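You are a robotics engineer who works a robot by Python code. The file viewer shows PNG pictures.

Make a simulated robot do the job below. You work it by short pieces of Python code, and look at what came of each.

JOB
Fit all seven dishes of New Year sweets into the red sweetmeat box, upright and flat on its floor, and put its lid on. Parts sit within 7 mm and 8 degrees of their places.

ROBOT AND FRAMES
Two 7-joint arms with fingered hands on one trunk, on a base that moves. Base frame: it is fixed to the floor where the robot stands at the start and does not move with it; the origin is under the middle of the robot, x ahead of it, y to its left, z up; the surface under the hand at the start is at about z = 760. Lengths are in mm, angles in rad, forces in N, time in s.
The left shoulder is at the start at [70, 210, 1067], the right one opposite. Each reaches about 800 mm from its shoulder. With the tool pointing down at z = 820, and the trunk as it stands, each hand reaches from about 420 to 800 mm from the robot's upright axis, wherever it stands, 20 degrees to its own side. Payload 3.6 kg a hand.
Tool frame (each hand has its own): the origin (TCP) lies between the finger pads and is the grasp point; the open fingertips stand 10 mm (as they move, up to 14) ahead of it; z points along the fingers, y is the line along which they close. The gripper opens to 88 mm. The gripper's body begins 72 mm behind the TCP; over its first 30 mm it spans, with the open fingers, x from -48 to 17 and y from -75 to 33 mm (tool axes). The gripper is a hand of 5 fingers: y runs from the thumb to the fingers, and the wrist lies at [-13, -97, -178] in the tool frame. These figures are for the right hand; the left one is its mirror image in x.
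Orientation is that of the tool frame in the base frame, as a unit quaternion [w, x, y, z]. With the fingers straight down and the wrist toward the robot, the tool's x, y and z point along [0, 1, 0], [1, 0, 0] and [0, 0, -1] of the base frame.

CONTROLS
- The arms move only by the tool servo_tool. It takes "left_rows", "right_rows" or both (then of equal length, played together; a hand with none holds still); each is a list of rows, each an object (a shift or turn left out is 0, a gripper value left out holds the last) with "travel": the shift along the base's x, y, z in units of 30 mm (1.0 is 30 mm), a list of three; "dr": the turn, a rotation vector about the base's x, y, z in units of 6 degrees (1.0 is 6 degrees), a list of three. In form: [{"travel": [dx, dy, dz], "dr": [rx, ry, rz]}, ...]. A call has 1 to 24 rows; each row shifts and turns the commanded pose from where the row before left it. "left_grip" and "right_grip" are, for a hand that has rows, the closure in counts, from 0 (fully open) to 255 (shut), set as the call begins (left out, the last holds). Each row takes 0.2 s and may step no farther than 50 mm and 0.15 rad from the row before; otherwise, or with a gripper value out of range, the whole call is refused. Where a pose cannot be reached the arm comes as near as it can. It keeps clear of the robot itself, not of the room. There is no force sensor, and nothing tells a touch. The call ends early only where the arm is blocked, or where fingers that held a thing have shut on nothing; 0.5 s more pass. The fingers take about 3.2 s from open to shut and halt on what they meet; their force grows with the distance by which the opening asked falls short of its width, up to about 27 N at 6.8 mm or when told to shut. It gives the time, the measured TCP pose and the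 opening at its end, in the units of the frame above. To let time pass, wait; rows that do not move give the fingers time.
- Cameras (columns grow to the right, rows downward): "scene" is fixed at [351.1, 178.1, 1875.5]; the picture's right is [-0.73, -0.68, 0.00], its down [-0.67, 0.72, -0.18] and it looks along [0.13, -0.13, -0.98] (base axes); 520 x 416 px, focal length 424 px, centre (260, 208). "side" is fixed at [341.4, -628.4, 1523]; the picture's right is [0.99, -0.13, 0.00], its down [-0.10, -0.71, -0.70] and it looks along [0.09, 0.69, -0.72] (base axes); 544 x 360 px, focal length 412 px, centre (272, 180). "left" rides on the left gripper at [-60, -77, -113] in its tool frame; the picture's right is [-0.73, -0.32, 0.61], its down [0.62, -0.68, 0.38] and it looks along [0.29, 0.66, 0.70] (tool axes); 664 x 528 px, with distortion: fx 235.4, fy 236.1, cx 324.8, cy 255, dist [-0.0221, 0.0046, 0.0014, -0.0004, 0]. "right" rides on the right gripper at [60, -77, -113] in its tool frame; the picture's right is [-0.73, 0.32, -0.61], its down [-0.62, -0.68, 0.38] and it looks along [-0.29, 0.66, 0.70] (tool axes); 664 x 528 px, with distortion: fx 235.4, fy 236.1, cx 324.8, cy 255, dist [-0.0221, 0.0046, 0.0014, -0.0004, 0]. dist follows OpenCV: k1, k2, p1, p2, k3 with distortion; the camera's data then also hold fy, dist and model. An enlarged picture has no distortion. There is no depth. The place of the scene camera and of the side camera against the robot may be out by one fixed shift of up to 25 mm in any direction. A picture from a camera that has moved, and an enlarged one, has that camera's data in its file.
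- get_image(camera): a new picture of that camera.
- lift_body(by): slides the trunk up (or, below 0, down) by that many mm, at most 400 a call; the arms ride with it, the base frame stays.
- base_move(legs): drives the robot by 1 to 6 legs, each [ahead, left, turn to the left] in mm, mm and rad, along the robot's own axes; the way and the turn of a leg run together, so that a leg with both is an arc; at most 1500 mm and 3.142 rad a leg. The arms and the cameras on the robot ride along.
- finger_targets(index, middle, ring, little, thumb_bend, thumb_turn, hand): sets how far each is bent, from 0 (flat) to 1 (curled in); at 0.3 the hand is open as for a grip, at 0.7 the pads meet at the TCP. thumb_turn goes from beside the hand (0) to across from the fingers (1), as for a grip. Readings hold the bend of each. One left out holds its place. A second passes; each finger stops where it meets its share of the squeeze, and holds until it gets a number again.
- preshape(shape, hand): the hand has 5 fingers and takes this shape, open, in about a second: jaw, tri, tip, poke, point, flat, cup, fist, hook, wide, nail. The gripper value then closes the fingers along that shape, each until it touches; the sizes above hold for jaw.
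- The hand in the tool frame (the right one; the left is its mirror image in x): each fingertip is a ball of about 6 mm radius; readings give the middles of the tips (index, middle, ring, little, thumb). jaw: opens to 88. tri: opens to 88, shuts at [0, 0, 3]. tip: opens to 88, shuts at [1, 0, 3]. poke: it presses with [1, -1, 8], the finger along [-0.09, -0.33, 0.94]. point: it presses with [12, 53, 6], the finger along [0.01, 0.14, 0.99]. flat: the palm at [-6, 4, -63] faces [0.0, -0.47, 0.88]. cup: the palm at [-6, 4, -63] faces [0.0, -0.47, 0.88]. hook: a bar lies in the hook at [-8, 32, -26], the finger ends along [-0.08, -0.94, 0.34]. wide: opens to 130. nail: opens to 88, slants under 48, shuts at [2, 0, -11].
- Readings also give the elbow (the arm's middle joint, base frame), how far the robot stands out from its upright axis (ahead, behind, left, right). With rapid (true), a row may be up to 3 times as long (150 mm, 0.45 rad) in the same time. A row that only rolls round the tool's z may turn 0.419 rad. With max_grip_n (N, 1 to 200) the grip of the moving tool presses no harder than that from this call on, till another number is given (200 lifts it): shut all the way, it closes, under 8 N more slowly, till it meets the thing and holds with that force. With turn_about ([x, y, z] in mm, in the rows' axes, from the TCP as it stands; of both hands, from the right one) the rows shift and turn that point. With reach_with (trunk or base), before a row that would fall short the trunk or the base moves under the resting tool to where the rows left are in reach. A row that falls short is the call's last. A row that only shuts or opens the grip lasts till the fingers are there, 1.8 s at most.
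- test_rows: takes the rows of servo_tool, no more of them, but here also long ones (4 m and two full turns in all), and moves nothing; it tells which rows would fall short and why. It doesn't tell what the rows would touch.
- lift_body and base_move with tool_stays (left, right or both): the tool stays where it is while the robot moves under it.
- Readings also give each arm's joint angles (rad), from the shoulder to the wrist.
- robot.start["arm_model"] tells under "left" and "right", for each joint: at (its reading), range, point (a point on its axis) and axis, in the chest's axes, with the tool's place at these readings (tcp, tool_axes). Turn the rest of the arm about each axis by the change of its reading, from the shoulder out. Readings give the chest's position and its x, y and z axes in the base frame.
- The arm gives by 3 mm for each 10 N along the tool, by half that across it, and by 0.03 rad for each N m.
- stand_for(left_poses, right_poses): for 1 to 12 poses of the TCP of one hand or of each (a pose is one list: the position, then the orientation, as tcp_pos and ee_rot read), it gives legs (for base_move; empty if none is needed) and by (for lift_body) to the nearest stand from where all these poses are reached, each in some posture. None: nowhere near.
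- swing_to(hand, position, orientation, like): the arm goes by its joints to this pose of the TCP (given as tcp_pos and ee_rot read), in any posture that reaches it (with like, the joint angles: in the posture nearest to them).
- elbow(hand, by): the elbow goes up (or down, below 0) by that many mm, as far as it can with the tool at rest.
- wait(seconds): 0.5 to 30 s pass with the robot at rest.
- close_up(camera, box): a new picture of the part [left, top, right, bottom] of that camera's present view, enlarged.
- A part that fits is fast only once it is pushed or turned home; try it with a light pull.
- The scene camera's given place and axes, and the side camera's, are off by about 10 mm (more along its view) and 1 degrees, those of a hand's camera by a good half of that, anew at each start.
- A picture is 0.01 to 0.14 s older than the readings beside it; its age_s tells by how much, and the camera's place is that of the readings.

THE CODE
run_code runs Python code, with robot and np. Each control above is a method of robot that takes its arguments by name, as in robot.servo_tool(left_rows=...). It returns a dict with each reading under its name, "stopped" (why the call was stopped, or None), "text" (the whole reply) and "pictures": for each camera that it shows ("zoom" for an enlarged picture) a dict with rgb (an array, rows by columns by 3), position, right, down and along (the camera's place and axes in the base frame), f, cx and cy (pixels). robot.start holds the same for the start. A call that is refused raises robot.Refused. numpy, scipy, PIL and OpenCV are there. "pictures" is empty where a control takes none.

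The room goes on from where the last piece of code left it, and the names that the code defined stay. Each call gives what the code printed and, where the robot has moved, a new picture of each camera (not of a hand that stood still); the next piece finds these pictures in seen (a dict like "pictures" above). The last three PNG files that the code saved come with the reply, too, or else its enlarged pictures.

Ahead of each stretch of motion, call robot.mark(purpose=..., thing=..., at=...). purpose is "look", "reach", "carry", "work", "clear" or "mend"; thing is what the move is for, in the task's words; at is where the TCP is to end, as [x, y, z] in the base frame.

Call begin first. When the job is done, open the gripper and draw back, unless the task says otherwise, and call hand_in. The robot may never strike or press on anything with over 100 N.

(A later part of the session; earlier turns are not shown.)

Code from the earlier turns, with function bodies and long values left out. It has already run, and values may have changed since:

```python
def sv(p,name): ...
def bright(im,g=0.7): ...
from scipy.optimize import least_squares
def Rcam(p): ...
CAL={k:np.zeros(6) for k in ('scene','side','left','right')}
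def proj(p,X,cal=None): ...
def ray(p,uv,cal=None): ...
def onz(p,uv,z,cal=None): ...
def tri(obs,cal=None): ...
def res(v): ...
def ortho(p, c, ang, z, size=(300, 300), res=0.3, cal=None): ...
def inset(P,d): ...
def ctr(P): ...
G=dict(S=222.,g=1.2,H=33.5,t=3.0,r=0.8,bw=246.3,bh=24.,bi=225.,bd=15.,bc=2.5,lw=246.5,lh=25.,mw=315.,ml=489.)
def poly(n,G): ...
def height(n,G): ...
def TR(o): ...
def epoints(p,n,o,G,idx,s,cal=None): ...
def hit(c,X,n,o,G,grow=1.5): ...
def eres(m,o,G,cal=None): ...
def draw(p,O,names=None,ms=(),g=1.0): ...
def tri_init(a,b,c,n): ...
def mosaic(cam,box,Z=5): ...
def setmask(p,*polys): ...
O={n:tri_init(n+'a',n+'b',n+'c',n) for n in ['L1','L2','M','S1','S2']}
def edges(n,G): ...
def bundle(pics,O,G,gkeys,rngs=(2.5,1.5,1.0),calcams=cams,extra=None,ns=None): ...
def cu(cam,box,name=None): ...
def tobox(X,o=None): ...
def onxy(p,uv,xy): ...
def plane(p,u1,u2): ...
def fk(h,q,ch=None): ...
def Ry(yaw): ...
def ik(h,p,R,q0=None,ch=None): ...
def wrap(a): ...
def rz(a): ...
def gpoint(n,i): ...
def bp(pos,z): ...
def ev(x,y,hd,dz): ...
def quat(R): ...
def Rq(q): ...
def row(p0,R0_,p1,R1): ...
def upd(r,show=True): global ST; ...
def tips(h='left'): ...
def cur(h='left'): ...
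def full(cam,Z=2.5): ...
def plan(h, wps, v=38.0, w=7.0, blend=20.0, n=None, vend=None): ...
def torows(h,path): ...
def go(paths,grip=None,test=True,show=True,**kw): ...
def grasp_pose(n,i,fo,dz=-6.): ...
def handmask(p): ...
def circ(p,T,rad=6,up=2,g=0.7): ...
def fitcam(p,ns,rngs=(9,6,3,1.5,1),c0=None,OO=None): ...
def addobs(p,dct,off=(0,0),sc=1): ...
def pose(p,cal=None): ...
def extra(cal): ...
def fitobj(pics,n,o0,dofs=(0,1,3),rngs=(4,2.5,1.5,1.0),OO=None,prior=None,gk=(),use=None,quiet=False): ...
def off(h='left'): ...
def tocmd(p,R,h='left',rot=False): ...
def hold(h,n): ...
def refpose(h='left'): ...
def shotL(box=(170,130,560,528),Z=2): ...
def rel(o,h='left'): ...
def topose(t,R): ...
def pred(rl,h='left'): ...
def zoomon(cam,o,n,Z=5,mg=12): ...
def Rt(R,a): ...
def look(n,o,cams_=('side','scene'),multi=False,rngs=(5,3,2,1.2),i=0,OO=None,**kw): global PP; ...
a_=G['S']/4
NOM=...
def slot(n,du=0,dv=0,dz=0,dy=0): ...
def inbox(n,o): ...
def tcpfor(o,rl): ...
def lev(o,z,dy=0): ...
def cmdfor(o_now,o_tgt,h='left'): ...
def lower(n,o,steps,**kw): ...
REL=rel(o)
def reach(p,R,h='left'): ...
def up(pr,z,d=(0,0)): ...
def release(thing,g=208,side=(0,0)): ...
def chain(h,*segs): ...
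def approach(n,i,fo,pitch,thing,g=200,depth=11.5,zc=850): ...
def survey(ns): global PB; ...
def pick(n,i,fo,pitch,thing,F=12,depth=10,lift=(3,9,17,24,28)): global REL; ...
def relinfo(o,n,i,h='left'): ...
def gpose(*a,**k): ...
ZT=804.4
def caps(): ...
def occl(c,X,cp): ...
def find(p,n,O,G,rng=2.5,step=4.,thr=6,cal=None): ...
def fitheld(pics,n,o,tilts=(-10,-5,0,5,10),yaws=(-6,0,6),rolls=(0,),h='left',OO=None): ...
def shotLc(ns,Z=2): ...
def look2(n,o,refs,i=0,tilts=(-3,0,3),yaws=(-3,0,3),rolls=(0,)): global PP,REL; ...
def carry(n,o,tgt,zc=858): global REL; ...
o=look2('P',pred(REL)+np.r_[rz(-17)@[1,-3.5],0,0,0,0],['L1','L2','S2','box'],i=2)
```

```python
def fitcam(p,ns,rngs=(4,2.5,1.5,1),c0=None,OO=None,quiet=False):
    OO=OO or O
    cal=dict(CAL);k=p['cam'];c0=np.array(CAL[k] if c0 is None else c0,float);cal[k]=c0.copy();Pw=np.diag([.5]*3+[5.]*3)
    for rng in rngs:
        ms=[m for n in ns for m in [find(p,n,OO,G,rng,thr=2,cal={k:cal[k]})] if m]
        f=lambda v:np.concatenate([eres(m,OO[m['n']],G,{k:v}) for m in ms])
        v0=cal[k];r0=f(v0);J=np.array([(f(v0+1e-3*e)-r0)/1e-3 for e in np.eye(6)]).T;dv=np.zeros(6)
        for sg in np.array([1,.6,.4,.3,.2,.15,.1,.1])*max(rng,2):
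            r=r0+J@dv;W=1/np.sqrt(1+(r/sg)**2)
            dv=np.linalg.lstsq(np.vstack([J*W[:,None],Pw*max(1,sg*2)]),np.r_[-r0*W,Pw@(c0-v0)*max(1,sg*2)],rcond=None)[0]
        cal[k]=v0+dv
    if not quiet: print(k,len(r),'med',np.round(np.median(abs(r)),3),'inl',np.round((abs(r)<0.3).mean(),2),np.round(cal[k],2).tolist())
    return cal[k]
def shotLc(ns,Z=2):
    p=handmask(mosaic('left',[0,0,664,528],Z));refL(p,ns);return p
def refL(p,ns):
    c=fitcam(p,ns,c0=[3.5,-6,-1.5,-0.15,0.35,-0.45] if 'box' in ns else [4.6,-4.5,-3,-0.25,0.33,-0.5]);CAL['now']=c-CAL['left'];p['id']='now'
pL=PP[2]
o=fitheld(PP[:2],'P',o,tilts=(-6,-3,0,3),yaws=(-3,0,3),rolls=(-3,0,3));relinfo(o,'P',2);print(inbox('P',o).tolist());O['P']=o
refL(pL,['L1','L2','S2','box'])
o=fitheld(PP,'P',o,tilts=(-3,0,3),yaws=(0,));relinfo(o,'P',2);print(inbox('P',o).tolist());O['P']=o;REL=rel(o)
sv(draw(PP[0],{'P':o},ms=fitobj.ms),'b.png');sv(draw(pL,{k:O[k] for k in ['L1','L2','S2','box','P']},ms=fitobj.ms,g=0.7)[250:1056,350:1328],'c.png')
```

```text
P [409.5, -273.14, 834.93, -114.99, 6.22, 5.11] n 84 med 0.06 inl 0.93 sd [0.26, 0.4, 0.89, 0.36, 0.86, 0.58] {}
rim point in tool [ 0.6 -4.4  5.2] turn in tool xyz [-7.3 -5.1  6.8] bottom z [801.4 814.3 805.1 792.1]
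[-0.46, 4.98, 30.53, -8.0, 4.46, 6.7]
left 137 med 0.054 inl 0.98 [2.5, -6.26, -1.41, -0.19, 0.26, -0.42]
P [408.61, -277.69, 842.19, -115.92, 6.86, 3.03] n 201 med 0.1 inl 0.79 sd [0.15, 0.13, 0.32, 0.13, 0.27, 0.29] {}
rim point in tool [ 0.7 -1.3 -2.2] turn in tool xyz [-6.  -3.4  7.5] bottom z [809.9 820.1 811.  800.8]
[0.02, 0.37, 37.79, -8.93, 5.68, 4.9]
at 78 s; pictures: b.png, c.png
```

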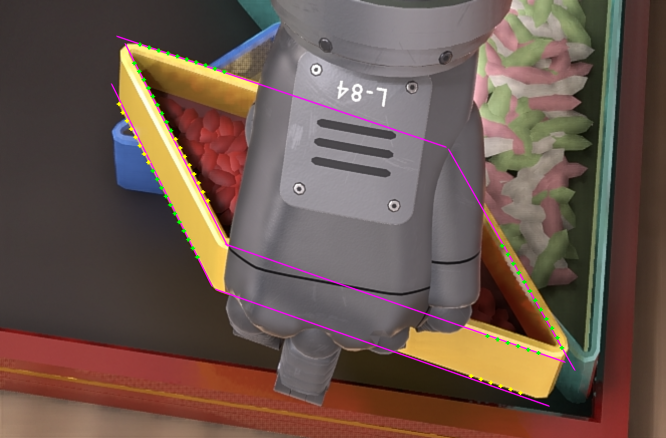

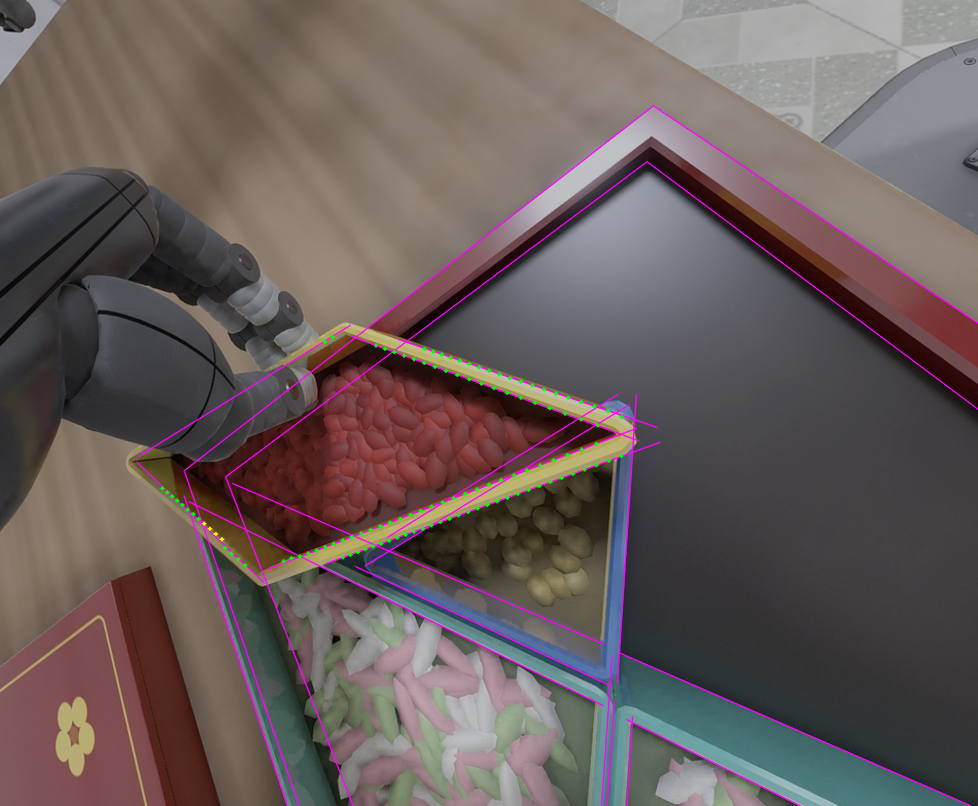

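```python
def corners(n):
    P=inset(poly(n,G),G['t']/2);out=[]
    for i in range(len(P)):
        e1=P[i-1]-P[i];e2=P[(i+1)%len(P)]-P[i];e1/=np.linalg.norm(e1);e2/=np.linalg.norm(e2);b=(e1+e2)/np.linalg.norm(e1+e2)
        out.append(np.r_[P[i]+b*(3.0 if e1@e2>0.5 else 0.5),0])
    return np.array(out)
def fitpts(n,o,obs):
    Cn=corners(n)
    def f(v):
        t,R=TR(v);return np.concatenate([proj(p,R@Cn[i]+t)-uv for p,i,uv in obs])
    s=least_squares(f,o);print('pts res',s.fun);return s.x
o=fitpts('P',o,[(PP[0],1,(128,49)),(PP[0],3,(560,349)),(PP[0],2,(223,244)),(pL,1,(978,683)),(pL,3,(481,711)),(pL,2,(692,578)),(pL,0,(612,830))])
print(inbox('P',o).tolist())
pR=mosaic('right',[0,0,300,200],3);CAL['rnow']=fitcam(pR,['box','L1','lid'])-CAL['right'];pR['id']='rnow'
o=fitobj(PP+[pR],'P',o,range(6),(2.5,1.5,1.2,1));relinfo(o,'P',2);print(inbox('P',o).tolist());O['P']=o;REL=rel(o)
sv(draw(PP[0],{'P':o},ms=fitobj.ms),'b.png');sv(draw(pL,{'P':o},ms=fitobj.ms,g=0.7)[450:900,400:1050],'c.png');sv(draw(pR,{'P':o},ms=fitobj.ms),'a.png')
```

```text
pts res [-3.4 -0.7  3.1  2.8  1.5 -2.1  0.9 -0.6 -1.   1.3  1.8  1.6 -0.8 -2.4]
[0.19, 0.33, 40.24, -8.53, 2.07, 4.15]
right 78 med 0.072 inl 0.76 [-2.32, -0.47, 3.21, -0.4, -0.0, -0.33]
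P [408.82, -277.92, 846.21, -115.74, 2.54, 3.56] n 254 med 0.12 inl 0.94 sd [0.12, 0.13, 0.16, 0.12, 0.25, 0.19] {}
rim point in tool [ 1.  -2.2 -7.9] turn in tool xyz [-10.2  -2.3   7.3] bottom z [812.6 820.3 816.  808.3]
[0.29, 0.22, 41.81, -8.76, 1.39, 4.15]
at 78 s; pictures: b.png, c.png, a.png
```

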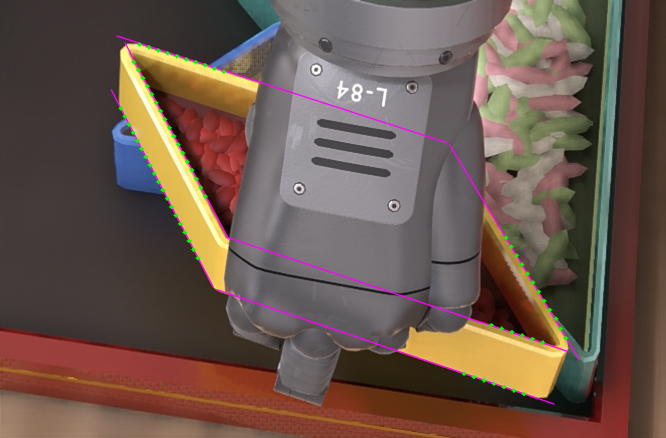

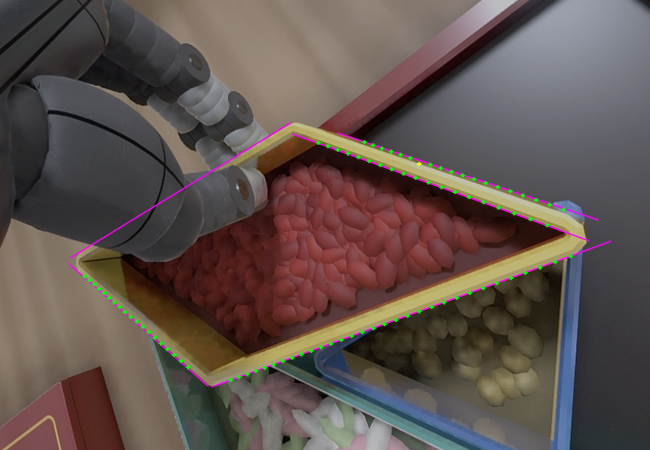

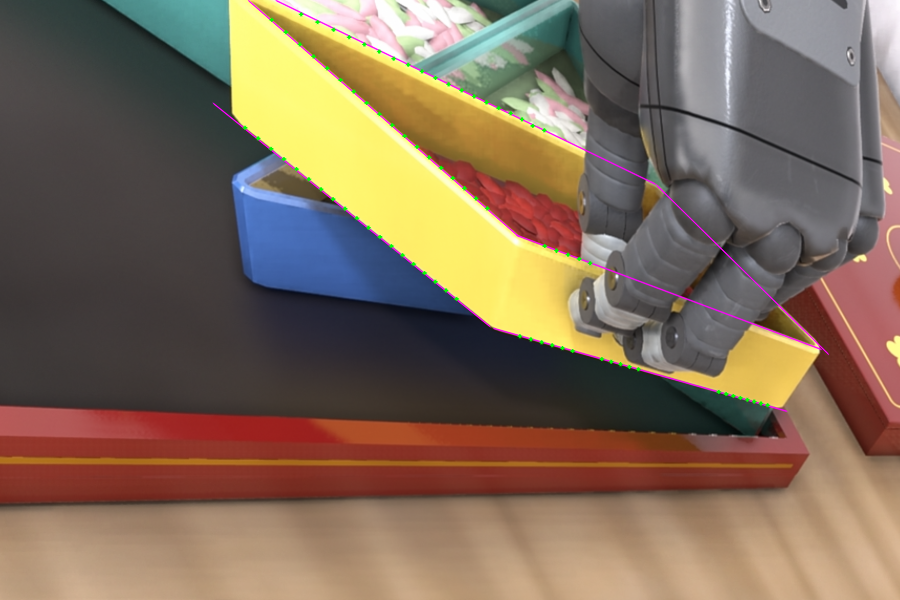

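```python
def look3(n,o,refs,i=0,tilts=(-3,0,3),yaws=(-4,0,4),rolls=(-3,3),rbox=[0,0,300,200]):
    global PP,REL
    O[n]=o
    pR=mosaic('right',rbox,3)
    pL=handmask(mosaic('left',[0,0,664,528],2))
    PP=[zoomon('side',o,n,6),zoomon('scene',o,n,5),pL,pR]
    for it in range(2):
        refL(pL,refs);CAL['rnow']=fitcam(pR,['box','L1','lid']+[k for k in refs if k in('S2','P','M')],c0=CAL['right']+CAL['rnow'])-CAL['right'];pR['id']='rnow'
        o=fitheld(PP,n,o,tilts=tilts,yaws=yaws,rolls=rolls) if it==0 else fitobj(PP,n,o,range(6),(2,1.2,1));O[n]=o
    relinfo(o,n,i);print('in box',inbox(n,o).tolist());REL=rel(o)
    sv(draw(PP[0],{n:o},ms=fitobj.ms),'a.png');sv(draw(pR,{n:o},ms=fitobj.ms),'b.png');sv(draw(pL,{n:o},ms=fitobj.ms,g=0.7)[350:1000,380:1150],'c.png')
    return o
lower('P',o,[(-1,-0.5,42,-6.5,1,3),(-3,-2,41,-3,0.4,1.2),(-5,-3,37,-0.5),(-5,-3,29),(-5,-2.5,22),(-5,-2,18.5)])
o=look3('P',pred(REL),['L1','L2','S2','box'],i=2)
```

```text
Traceback (most recent call last):
  File "code47", line 14, in <module>
    lower('P',o,[(-1,-0.5,42,-6.5,1,3),(-3,-2,41,-3,0.4,1.2),(-5,-3,37,-0.5),(-5,-3,29),(-5,-2.5,22),(-5,-2,18.5)])
    ~~~~~^^^^^^^^^^^^^^^^^^^^^^^^^^^^^^^^^^^^^^^^^^^^^^^^^^^^^^^^^^^^^^^^^^^^^^^^^^^^^^^^^^^^^^^^^^^^^^^^^^^^^^^^^^
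  File "code31", line 6, in lower
    pth=[cmdfor(o,slot(n,*s)) for s in steps]
                  ~~~~^^^^^^
TypeError: slot() takes from 1 to 5 positional arguments but 7 were given
at 78 s; pictures: none, as the robot has not moved
```

```python
def slot(n,du=0,dv=0,dz=0,dy=0,tu=0,tv=0):
    u,v,y=NOM[n];a=G['S']/4;return np.r_[bp((u*a+du,v*a+dv),ZT+dz),wrap(O['box'][3]+y+dy),rz(O['box'][3])@[tu,tv]]
print(G['S']/4,a_)
lower('P',o,[(-1,-0.5,42,-6.5,1,3),(-3,-2,41,-3,0.4,1.2),(-5,-3,37,-0.5),(-5,-3,29),(-5,-2.5,23),(-5,-2,20)])
o=look3('P',pred(REL),['L1','L2','S2','box'],i=2)
```

```text
54.96186479822937 54.96186479822937
t 80.1 stopped None base [1.7, 0.4, -0.159] chest [1.6, -2.8, 1069.7]
left [ 395.2 -303.5  814.7] ypr [-99.42, 10.26, 2.85] gap 0.0 q [1.46, -0.25, -1.64, 1.14, 1.54, -1.02, -0.22]
right [ 306.6 -492.2  892.2] ypr [12.02, 0.13, 0.34] gap 87.8 q [1.99, 1.91, -1.87, 2.09, 1.62, -1.08, -0.19]
[0.71, 0.7, 1.0, 1.0, 0.68, 1.0] [[-7.6, 3.5, 2.4], [8.5, 5.4, 2.8], [20.8, -4.1, -55.0], [31.5, -4.1, -59.1], [0.8, -8.1, 1.8]]
[0.8 1.7 0.9]
left 140 med 0.062 inl 0.99 [2.81, -6.1, -1.66, -0.17, 0.25, -0.5]
right 107 med 0.054 inl 0.79 [-3.36, -0.9, 3.67, -0.44, -0.02, -0.34]
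P [401.32, -278.97, 821.54, -105.54, -1.46, -1.22] n 256 med 0.09 inl 0.97 sd [0.14, 0.11, 0.2, 0.14, 0.27, 0.21] {}
left 152 med 0.052 inl 0.99 [2.81, -6.09, -1.66, -0.17, 0.25, -0.5]
right 112 med 0.046 inl 0.82 [-3.67, -1.07, 3.9, -0.45, -0.02, -0.33]
P [401.31, -278.96, 821.54, -105.55, -1.48, -1.21] n 256 med 0.09 inl 0.96 sd [0.14, 0.11, 0.2, 0.14, 0.27, 0.21] {}
rim point in tool [-0.3 -1.6 -7.2] turn in tool xyz [-11.6  -0.8   5.7] bottom z [789.8 787.  789.3 792.1]
in box [-6.59, -2.98, 17.14, 1.44, -1.06, -1.59]
at 80 s; pictures: scene, left, side, a.png, b.png, c.png
```

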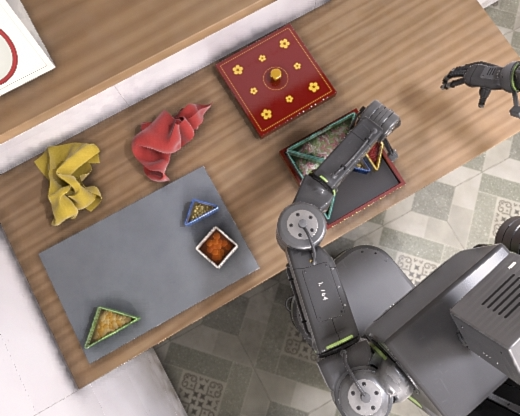

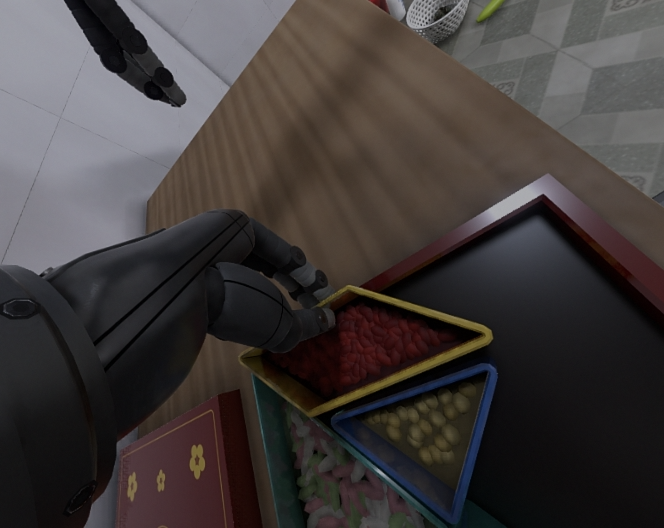

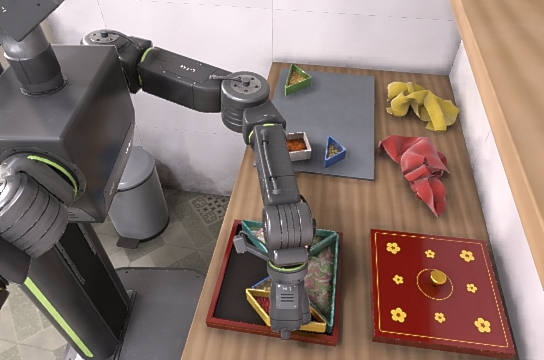

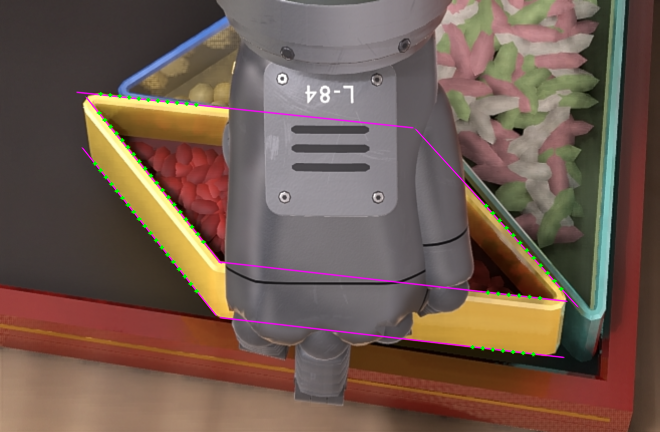

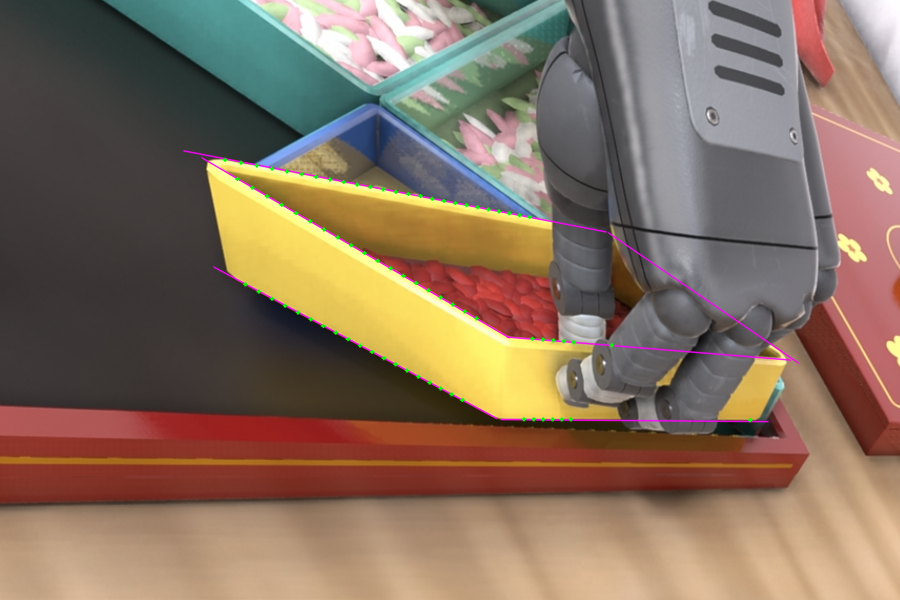

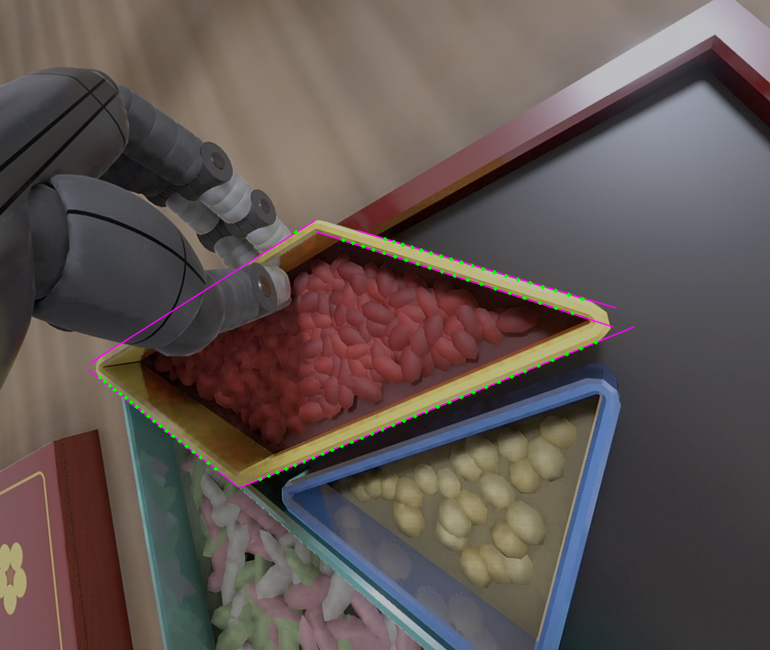

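```python
lower('P',o,[(-6,-1,17.5,0.6,-0.5,-0.8),(-5,0.8,16,0,0,-0.2),(-4,0.9,12),(-3,0.7,7),(-1,0.5,3.5),(1,0.3,2),(2,0.2,0.3)])
o=look3('P',pred(REL),['L1','L2','S2','box'],i=2,tilts=(0,),yaws=(-3,0,3),rolls=(-2,2))
```

```text
t 81.9 stopped None base [1.7, 0.4, -0.159] chest [1.6, -2.8, 1069.7]
left [ 401.6 -305.3  797.8] ypr [-100.82, 11.56, 1.45] gap 0.6 q [1.42, -0.28, -1.64, 1.03, 1.57, -1.04, -0.32]
right [ 306.5 -492.1  892.3] ypr [12.02, 0.13, 0.34] gap 87.8 q [1.99, 1.91, -1.87, 2.09, 1.62, -1.08, -0.19]
[0.71, 0.7, 1.0, 1.0, 0.68, 1.0] [[-6.9, 2.5, 3.3], [8.5, 5.4, 2.8], [20.8, -4.1, -55.0], [31.5, -4.1, -59.1], [0.8, -8.1, 1.8]]
[-1.1 -1.   1.4]
left 162 med 0.059 inl 0.94 [4.35, -5.07, -1.38, -0.19, 0.27, -0.46]
right 138 med 0.073 inl 0.82 [-4.49, -1.28, 4.33, -0.46, -0.04, -0.34]
P [408.27, -278.54, 804.55, -105.21, -0.15, 0.07] n 234 med 0.02 inl 1.0 sd [0.13, 0.12, 0.22, 0.14, 0.29, 0.2] {}
left 152 med 0.06 inl 0.98 [4.36, -5.07, -1.4, -0.18, 0.27, -0.46]
right 138 med 0.068 inl 0.83 [-4.77, -1.42, 4.54, -0.46, -0.03, -0.34]
P [408.26, -278.56, 804.57, -105.22, -0.16, 0.06] n 234 med 0.02 inl 1.0 sd [0.13, 0.12, 0.22, 0.14, 0.29, 0.2] {}
rim point in tool [-0.2 -3.8 -6.2] turn in tool xyz [-11.8  -1.    4.2] bottom z [772.5 772.5 772.7 772.6]
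in box [-0.06, -0.56, 0.17, 1.76, -0.17, 0.01]
at 82 s; pictures: scene, left, side, a.png, b.png, c.png
```

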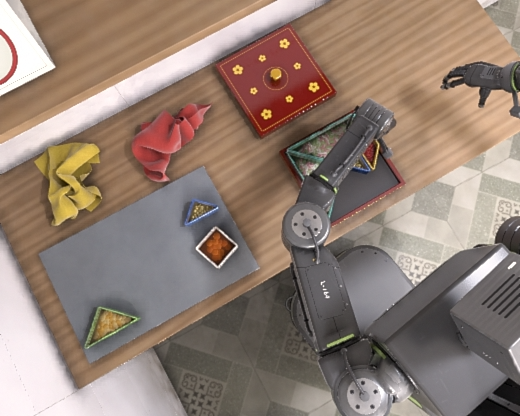

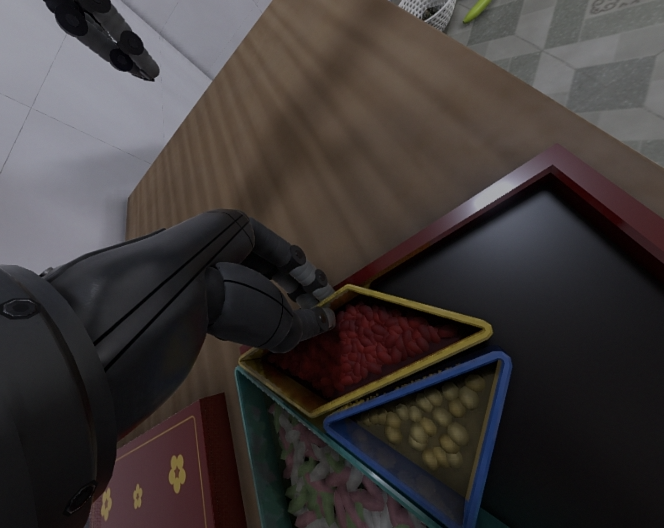

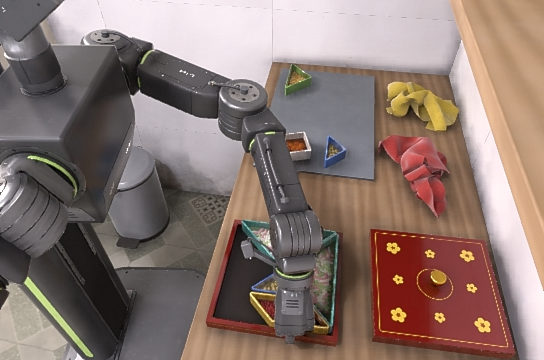

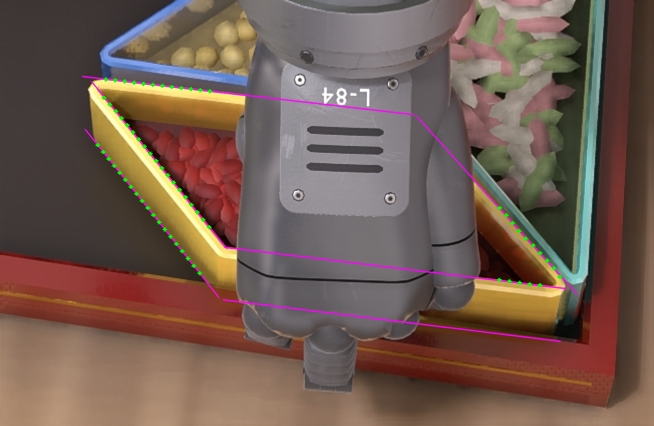

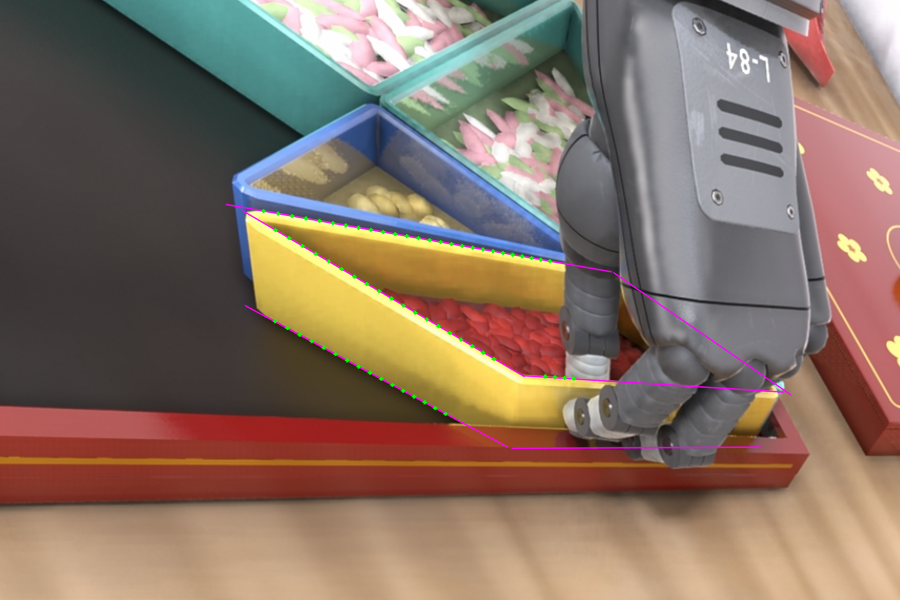

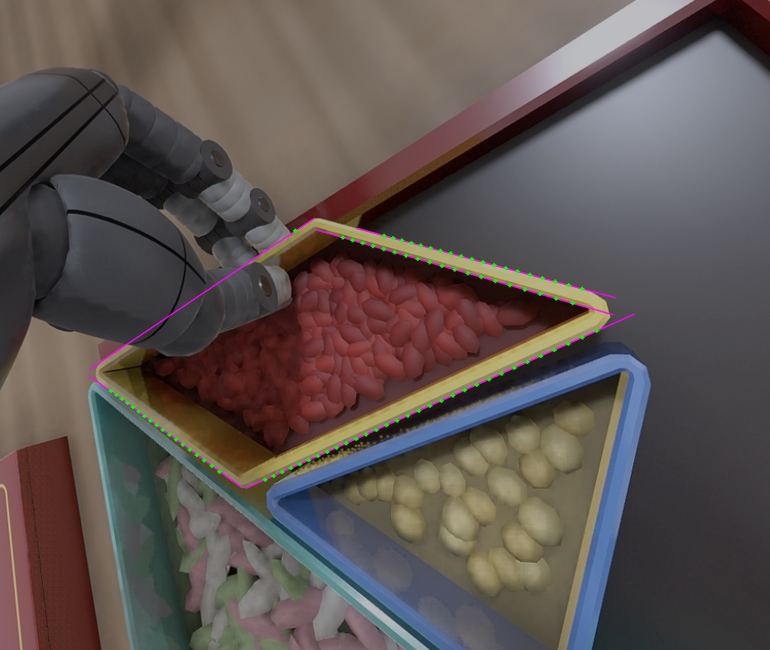

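```python
lower('P',o,[(1.3,0,0.3,0.6),(2.6,0.4,0.3,-0.4)],show=False)
release('parallelogram dish')
gr=approach('M',2,0,15,'medium triangular dish',g=204,depth=10)
O['P']=slot('P',1.8,0,0,0.3)
survey(['L1','L2','S2','P'])
```

```text
[0.71, 0.7, 1.0, 1.0, 0.68, 1.0] [[-6.9, 2.5, 3.3], [8.5, 5.4, 2.8], [20.8, -4.1, -55.0], [31.5, -4.1, -59.1], [0.8, -8.1, 1.8]]
[-0.9 -0.3  2. ]
t 92.2 stopped None base [1.7, 0.4, -0.159] chest [2.0, 0.7, 1068.9]
left [593.6 511.2 794.4] ypr [27.26, 15.03, 0.13] gap 17.1 q [1.48, 1.28, -1.72, 1.09, 1.47, -1.01, 0.51]
right [ 307.  -490.   892.1] ypr [12.02, 0.14, 0.18] gap 87.8 q [1.99, 1.91, -1.87, 2.08, 1.62, -1.09, -0.2]
[0.62, 0.62, 0.95, 0.96, 0.63, 1.0] [[-6.5, 14.8, 3.9], [8.3, 15.7, 3.2], [21.0, -6.5, -47.4], [29.3, -7.2, -52.0], [-0.3, -14.8, 2.4]]
[-1.8 -2.5  1.1]
rim point in tool [ 2.6 -1.5 -5.8] turn in tool xyz [-15.   -0.1  -0. ] bottom z [768.4 768.4 768.4]
box [406.28, -191.18, 786.8, -16.99, 0.0, 0.0] n 251 med 0.07 inl 0.98 sd [0.06, 0.07, 0.04] {}
L1 [1.03, 0.14, -0.12, -0.13, -0.17, -0.06] 225
L2 [2.11, -0.03, -0.03, -0.21, -0.03, 0.1] 261
S2 [0.36, 0.43, -0.08, -0.05, -0.11, 0.19] 151
P [2.98, -0.16, 0.1, -0.08, -0.34, 0.09] 199
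at 92 s; pictures: scene, left, side, a.png
```

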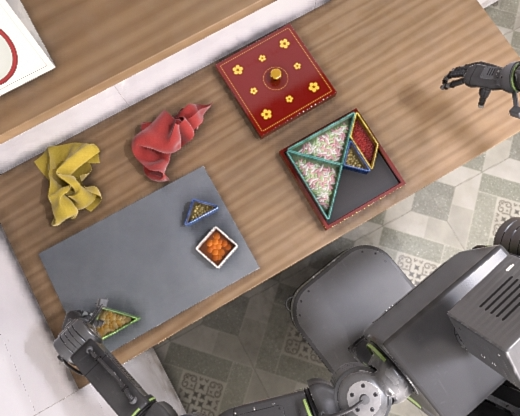

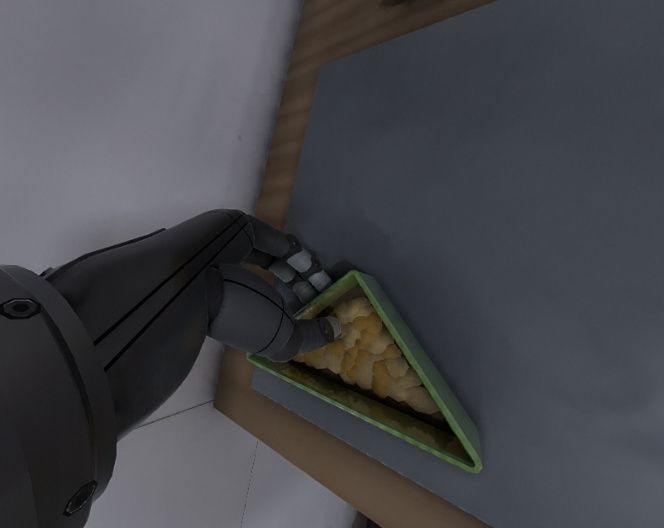

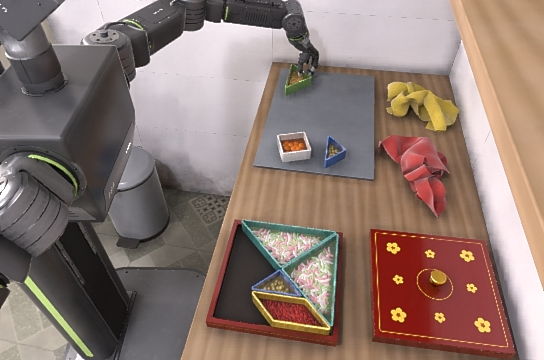

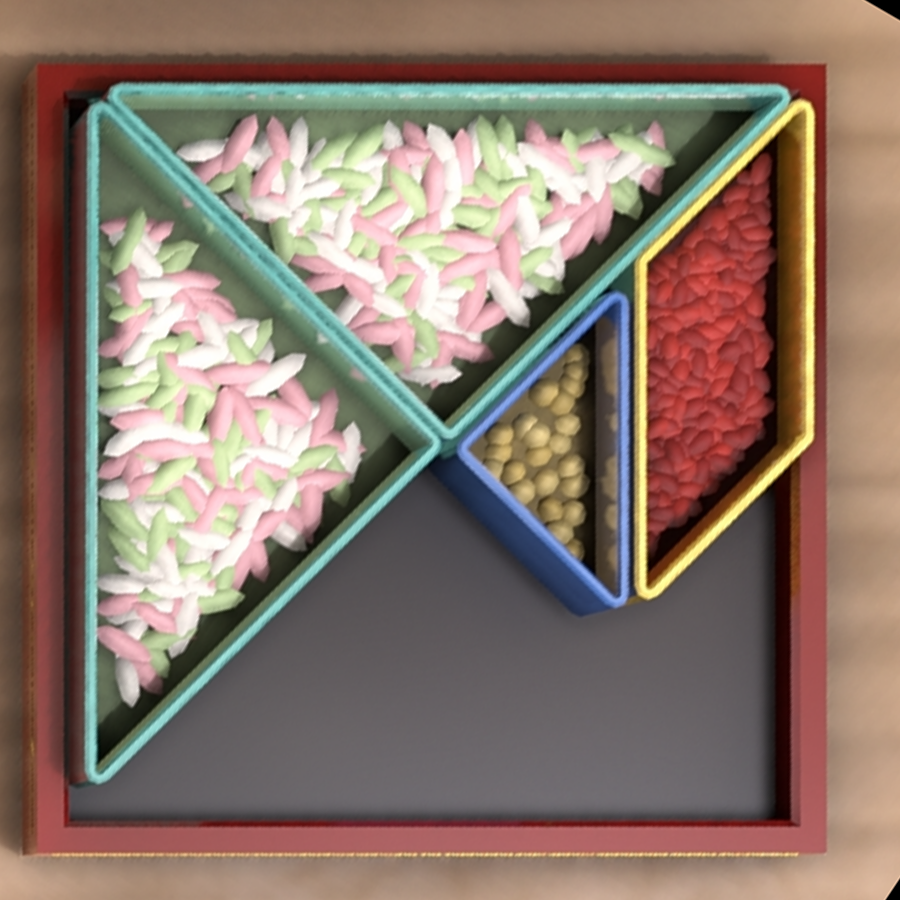

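```python
BIAS=np.array([1.6,0.8,0])
pick('M',2,0,15,'medium triangular dish',10.5,depth=10.5)
o=pred(REL);pL=handmask(mosaic('left',[0,0,664,528],2));CAL['now']=np.array([4.6,-4.5,-3,-0.25,0.33,-0.5])-CAL['left'];pL['id']='now'
PP=[zoomon('side',o,'M',6),zoomon('scene',o,'M',5),pL]
o=fitheld(PP,'M',o,tilts=(-6,0,6),yaws=(-5,0,5),rolls=(-3,3));relinfo(o,'M',2);O['M']=o
sv(draw(PP[0],{'M':o},ms=fitobj.ms),'a.png');sv(draw(pL,{'M':o},ms=fitobj.ms,g=0.7)[350:1000,380:1150],'c.png')
```

```text
[0.7, 0.7, 0.97, 0.98, 0.7, 1.0] [[-8.5, 5.8, 2.8], [5.8, 6.2, 3.1], [21.0, -5.7, -48.9], [30.3, -6.9, -53.6], [-1.0, -5.8, 2.1]]
[-1.7 -0.3 -0.6]
t 95.0 stopped None base [1.7, 0.4, -0.159] chest [2.1, 0.8, 1068.9]
left [594.6 514.2 819.8] ypr [27.31, 14.86, 0.1] gap 0.2 q [1.52, 1.29, -1.69, 1.1, 1.45, -1.08, 0.5]
right [ 307.  -489.9  892.2] ypr [12.02, 0.14, 0.18] gap 87.8 q [1.99, 1.91, -1.87, 2.08, 1.62, -1.09, -0.2]
[0.7, 0.69, 1.0, 1.0, 0.7, 1.0] [[-8.5, 5.8, 2.8], [6.1, 5.5, 4.3], [20.2, -4.5, -54.3], [30.8, -5.5, -57.4], [-1.0, -5.8, 2.1]]
[-0.8 -0.9 -1. ]
M [565.28, 494.11, 828.24, -16.01, -1.27, -0.08] n 224 med 0.09 inl 0.79 sd [0.11, 0.16, 0.21, 0.13, 0.25, 0.28] {}
rim point in tool [-3.4 -3.1 -7.6] turn in tool xyz [-14.3  -1.5  -1.5] bottom z [794.6 797.6 796.6]
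at 95 s; pictures: scene, left, side, a.png, c.png
```

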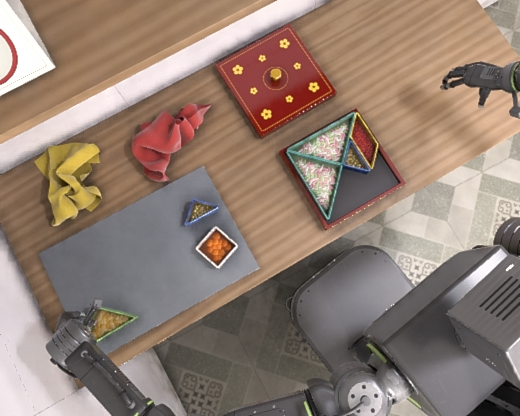

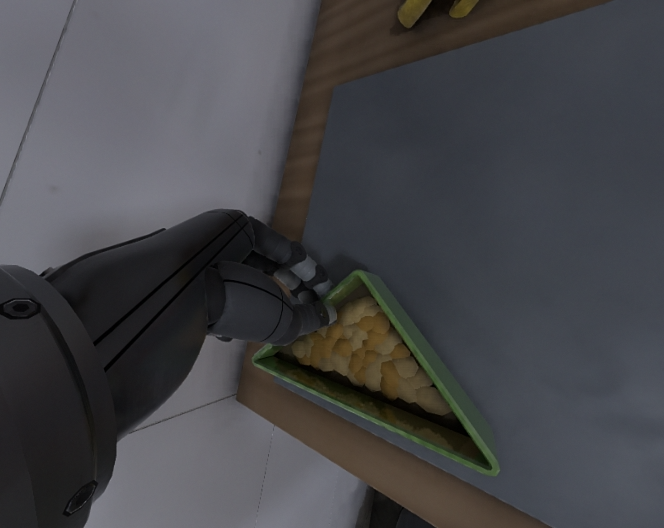

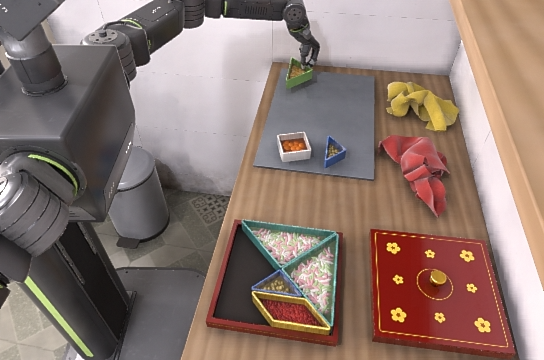

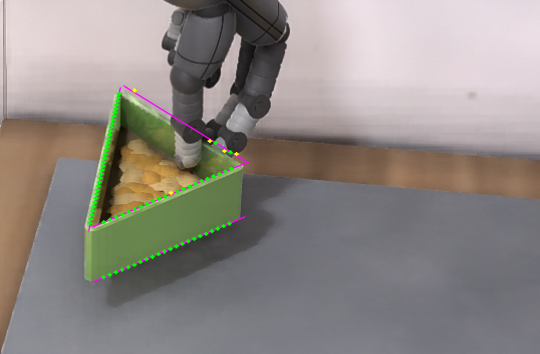

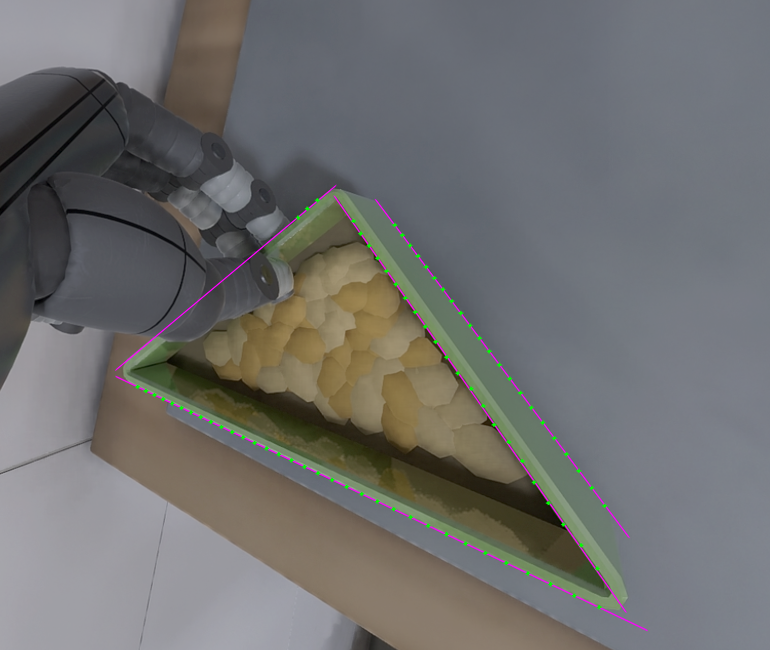

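```python
carry('M',o,(-3,0.5,43),zc=860)
o=look3('M',pred(REL)+np.r_[rz(-17)@[1,-2.5],0,0,0,0],['L1','L2','S2','P','box'],i=2,yaws=(-5,0,5,10))
```

```text
t 102.4 stopped None base [1.7, 0.4, -0.159] chest [2.5, -3.2, 1066.9]
left [ 306.5 -272.1  839.5] ypr [-108.05, 14.27, 1.23] gap 0.3 q [1.53, -0.2, -1.63, 1.49, 1.53, -1.12, -0.05]
right [ 307.  -490.8  892.5] ypr [12.02, 0.13, 0.34] gap 87.8 q [1.98, 1.91, -1.86, 2.09, 1.62, -1.09, -0.19]
[0.7, 0.71, 1.0, 1.0, 0.7, 1.0] [[-7.1, 5.7, 3.3], [8.9, 4.9, 3.9], [21.1, -2.9, -55.1], [31.0, -5.2, -59.6], [0.1, -6.4, 3.0]]
[1.4 1.3 0.1]
left 252 med 0.057 inl 0.94 [3.81, -4.58, -1.25, -0.18, 0.3, -0.46]
right 243 med 0.115 inl 0.74 [-3.13, -2.28, 4.29, -0.39, 0.14, -0.32]
M [312.65, -238.44, 845.5, -149.11, -3.07, -2.25] n 127 med 0.03 inl 0.94 sd [0.14, 0.27, 0.36, 0.2, 0.6, 0.32] {}
left 252 med 0.056 inl 0.94 [3.83, -4.58, -1.24, -0.18, 0.3, -0.46]
right 244 med 0.086 inl 0.76 [-2.96, -2.08, 3.58, -0.4, 0.19, -0.38]
M [312.67, -238.41, 845.38, -149.09, -3.01, -2.29] n 127 med 0.02 inl 0.94 sd [0.14, 0.29, 0.38, 0.21, 0.61, 0.32] {}
rim point in tool [-2.1 -1.6 -7.2] turn in tool xyz [-16.5   1.3  -4.5] bottom z [818.3 809.  813.1]
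in box [-2.44, 0.76, 40.98, 2.89, -2.21, -3.07]
at 102 s; pictures: scene, left, side, a.png, b.png, c.png
```

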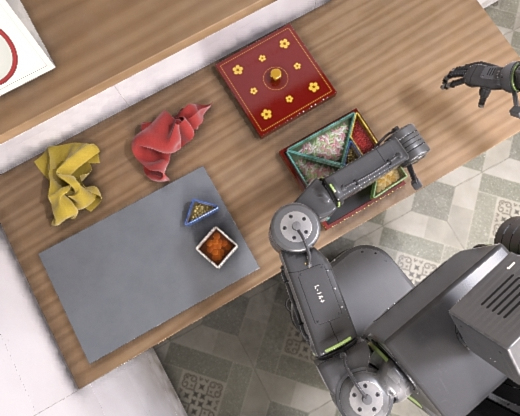

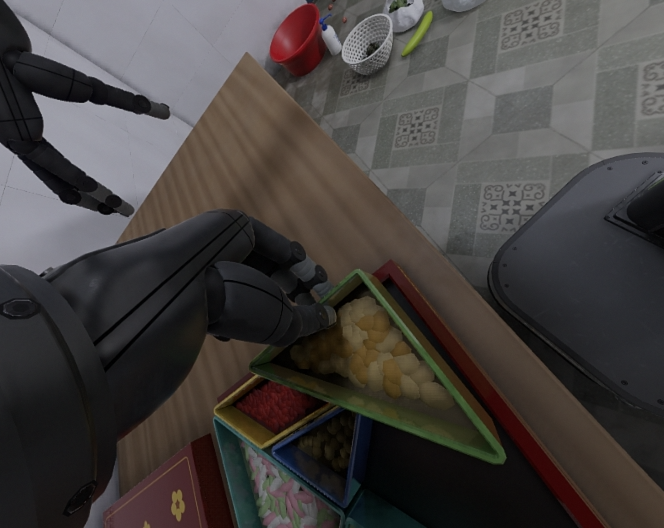

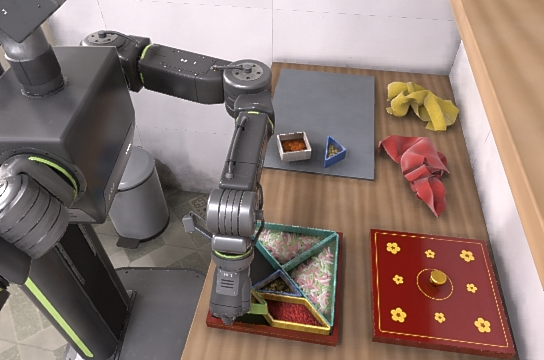

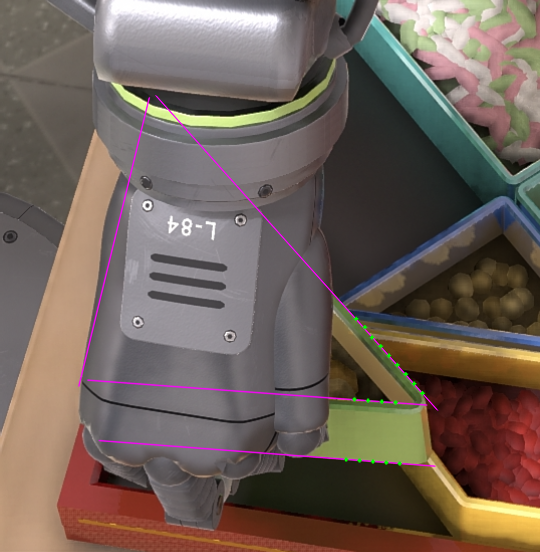

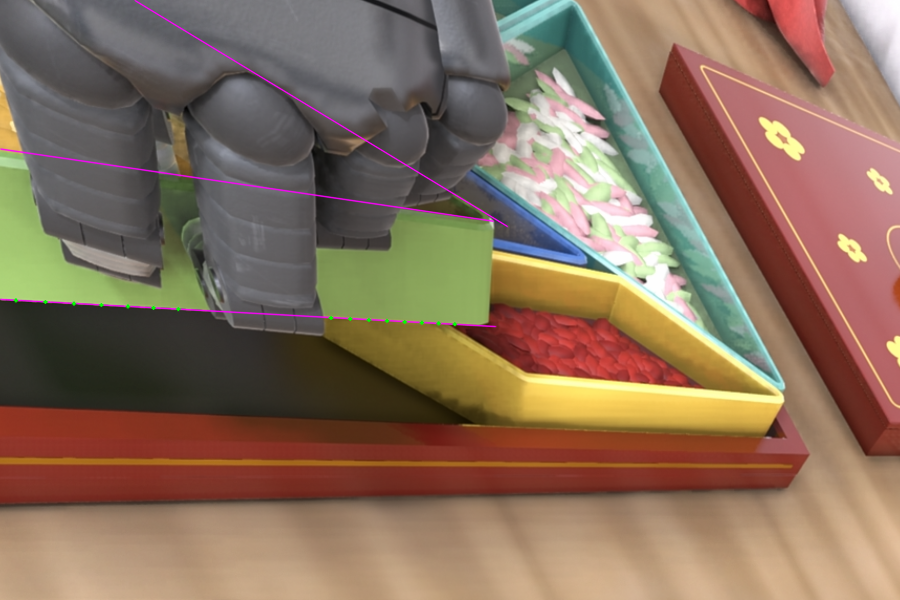

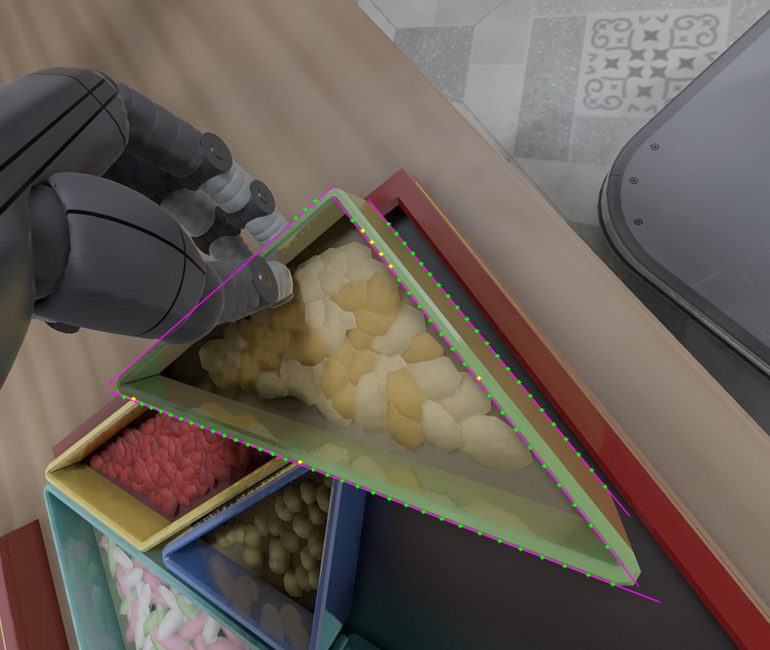

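```python
lower('M',o,[(-2,0,40.5,1.8,-1.4,-2),(-1.5,-1,37,0.3,-0.3,-0.4),(-1.2,-1,30),(-0.7,-0.5,23),(0,0,19.5)])
o=look3('M',pred(REL),['L1','L2','S2','P','box'],i=2,tilts=(0,),yaws=(-3,0,3),rolls=(-2,2))
```

```text
t 104.0 stopped None base [1.7, 0.4, -0.159] chest [2.5, -3.2, 1067.1]
left [ 303.5 -273.4  816.7] ypr [-111.72, 16.73, -1.94] gap 0.2 q [1.49, -0.25, -1.66, 1.39, 1.59, -1.15, -0.16]
right [ 306.9 -490.9  892.4] ypr [12.02, 0.13, 0.34] gap 87.8 q [1.98, 1.91, -1.86, 2.09, 1.62, -1.09, -0.19]
[0.7, 0.71, 1.0, 1.0, 0.7, 1.0] [[-7.1, 5.7, 3.3], [7.8, 5.5, 3.1], [21.1, -2.9, -55.1], [31.0, -5.2, -59.6], [0.1, -6.4, 3.0]]
[-1.7  0.7  0.3]
left 225 med 0.058 inl 0.92 [2.73, -5.8, -1.36, -0.2, 0.21, -0.47]
right 228 med 0.072 inl 0.86 [-2.62, -1.97, 3.25, -0.4, 0.2, -0.43]
M [311.48, -238.41, 826.76, -151.95, 2.72, -1.73] n 127 med 0.09 inl 0.91 sd [0.17, 0.29, 0.4, 0.26, 1.06, 0.55] {}
left 223 med 0.059 inl 0.92 [2.72, -5.83, -1.38, -0.2, 0.21, -0.47]
right 226 med 0.066 inl 0.88 [-2.48, -1.93, 3.04, -0.4, 0.21, -0.46]
M [311.46, -238.44, 826.76, -151.92, 2.84, -1.78] n 127 med 0.09 inl 0.91 sd [0.17, 0.3, 0.4, 0.26, 1.06, 0.55] {}
rim point in tool [-2.9 -3.6 -7.3] turn in tool xyz [-13.5   2.   -4.6] bottom z [793.9 798.1 792.4]
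in box [-3.59, 0.38, 22.36, 0.07, 3.23, -0.88]
at 104 s; pictures: scene, left, side, a.png, b.png, c.png
```

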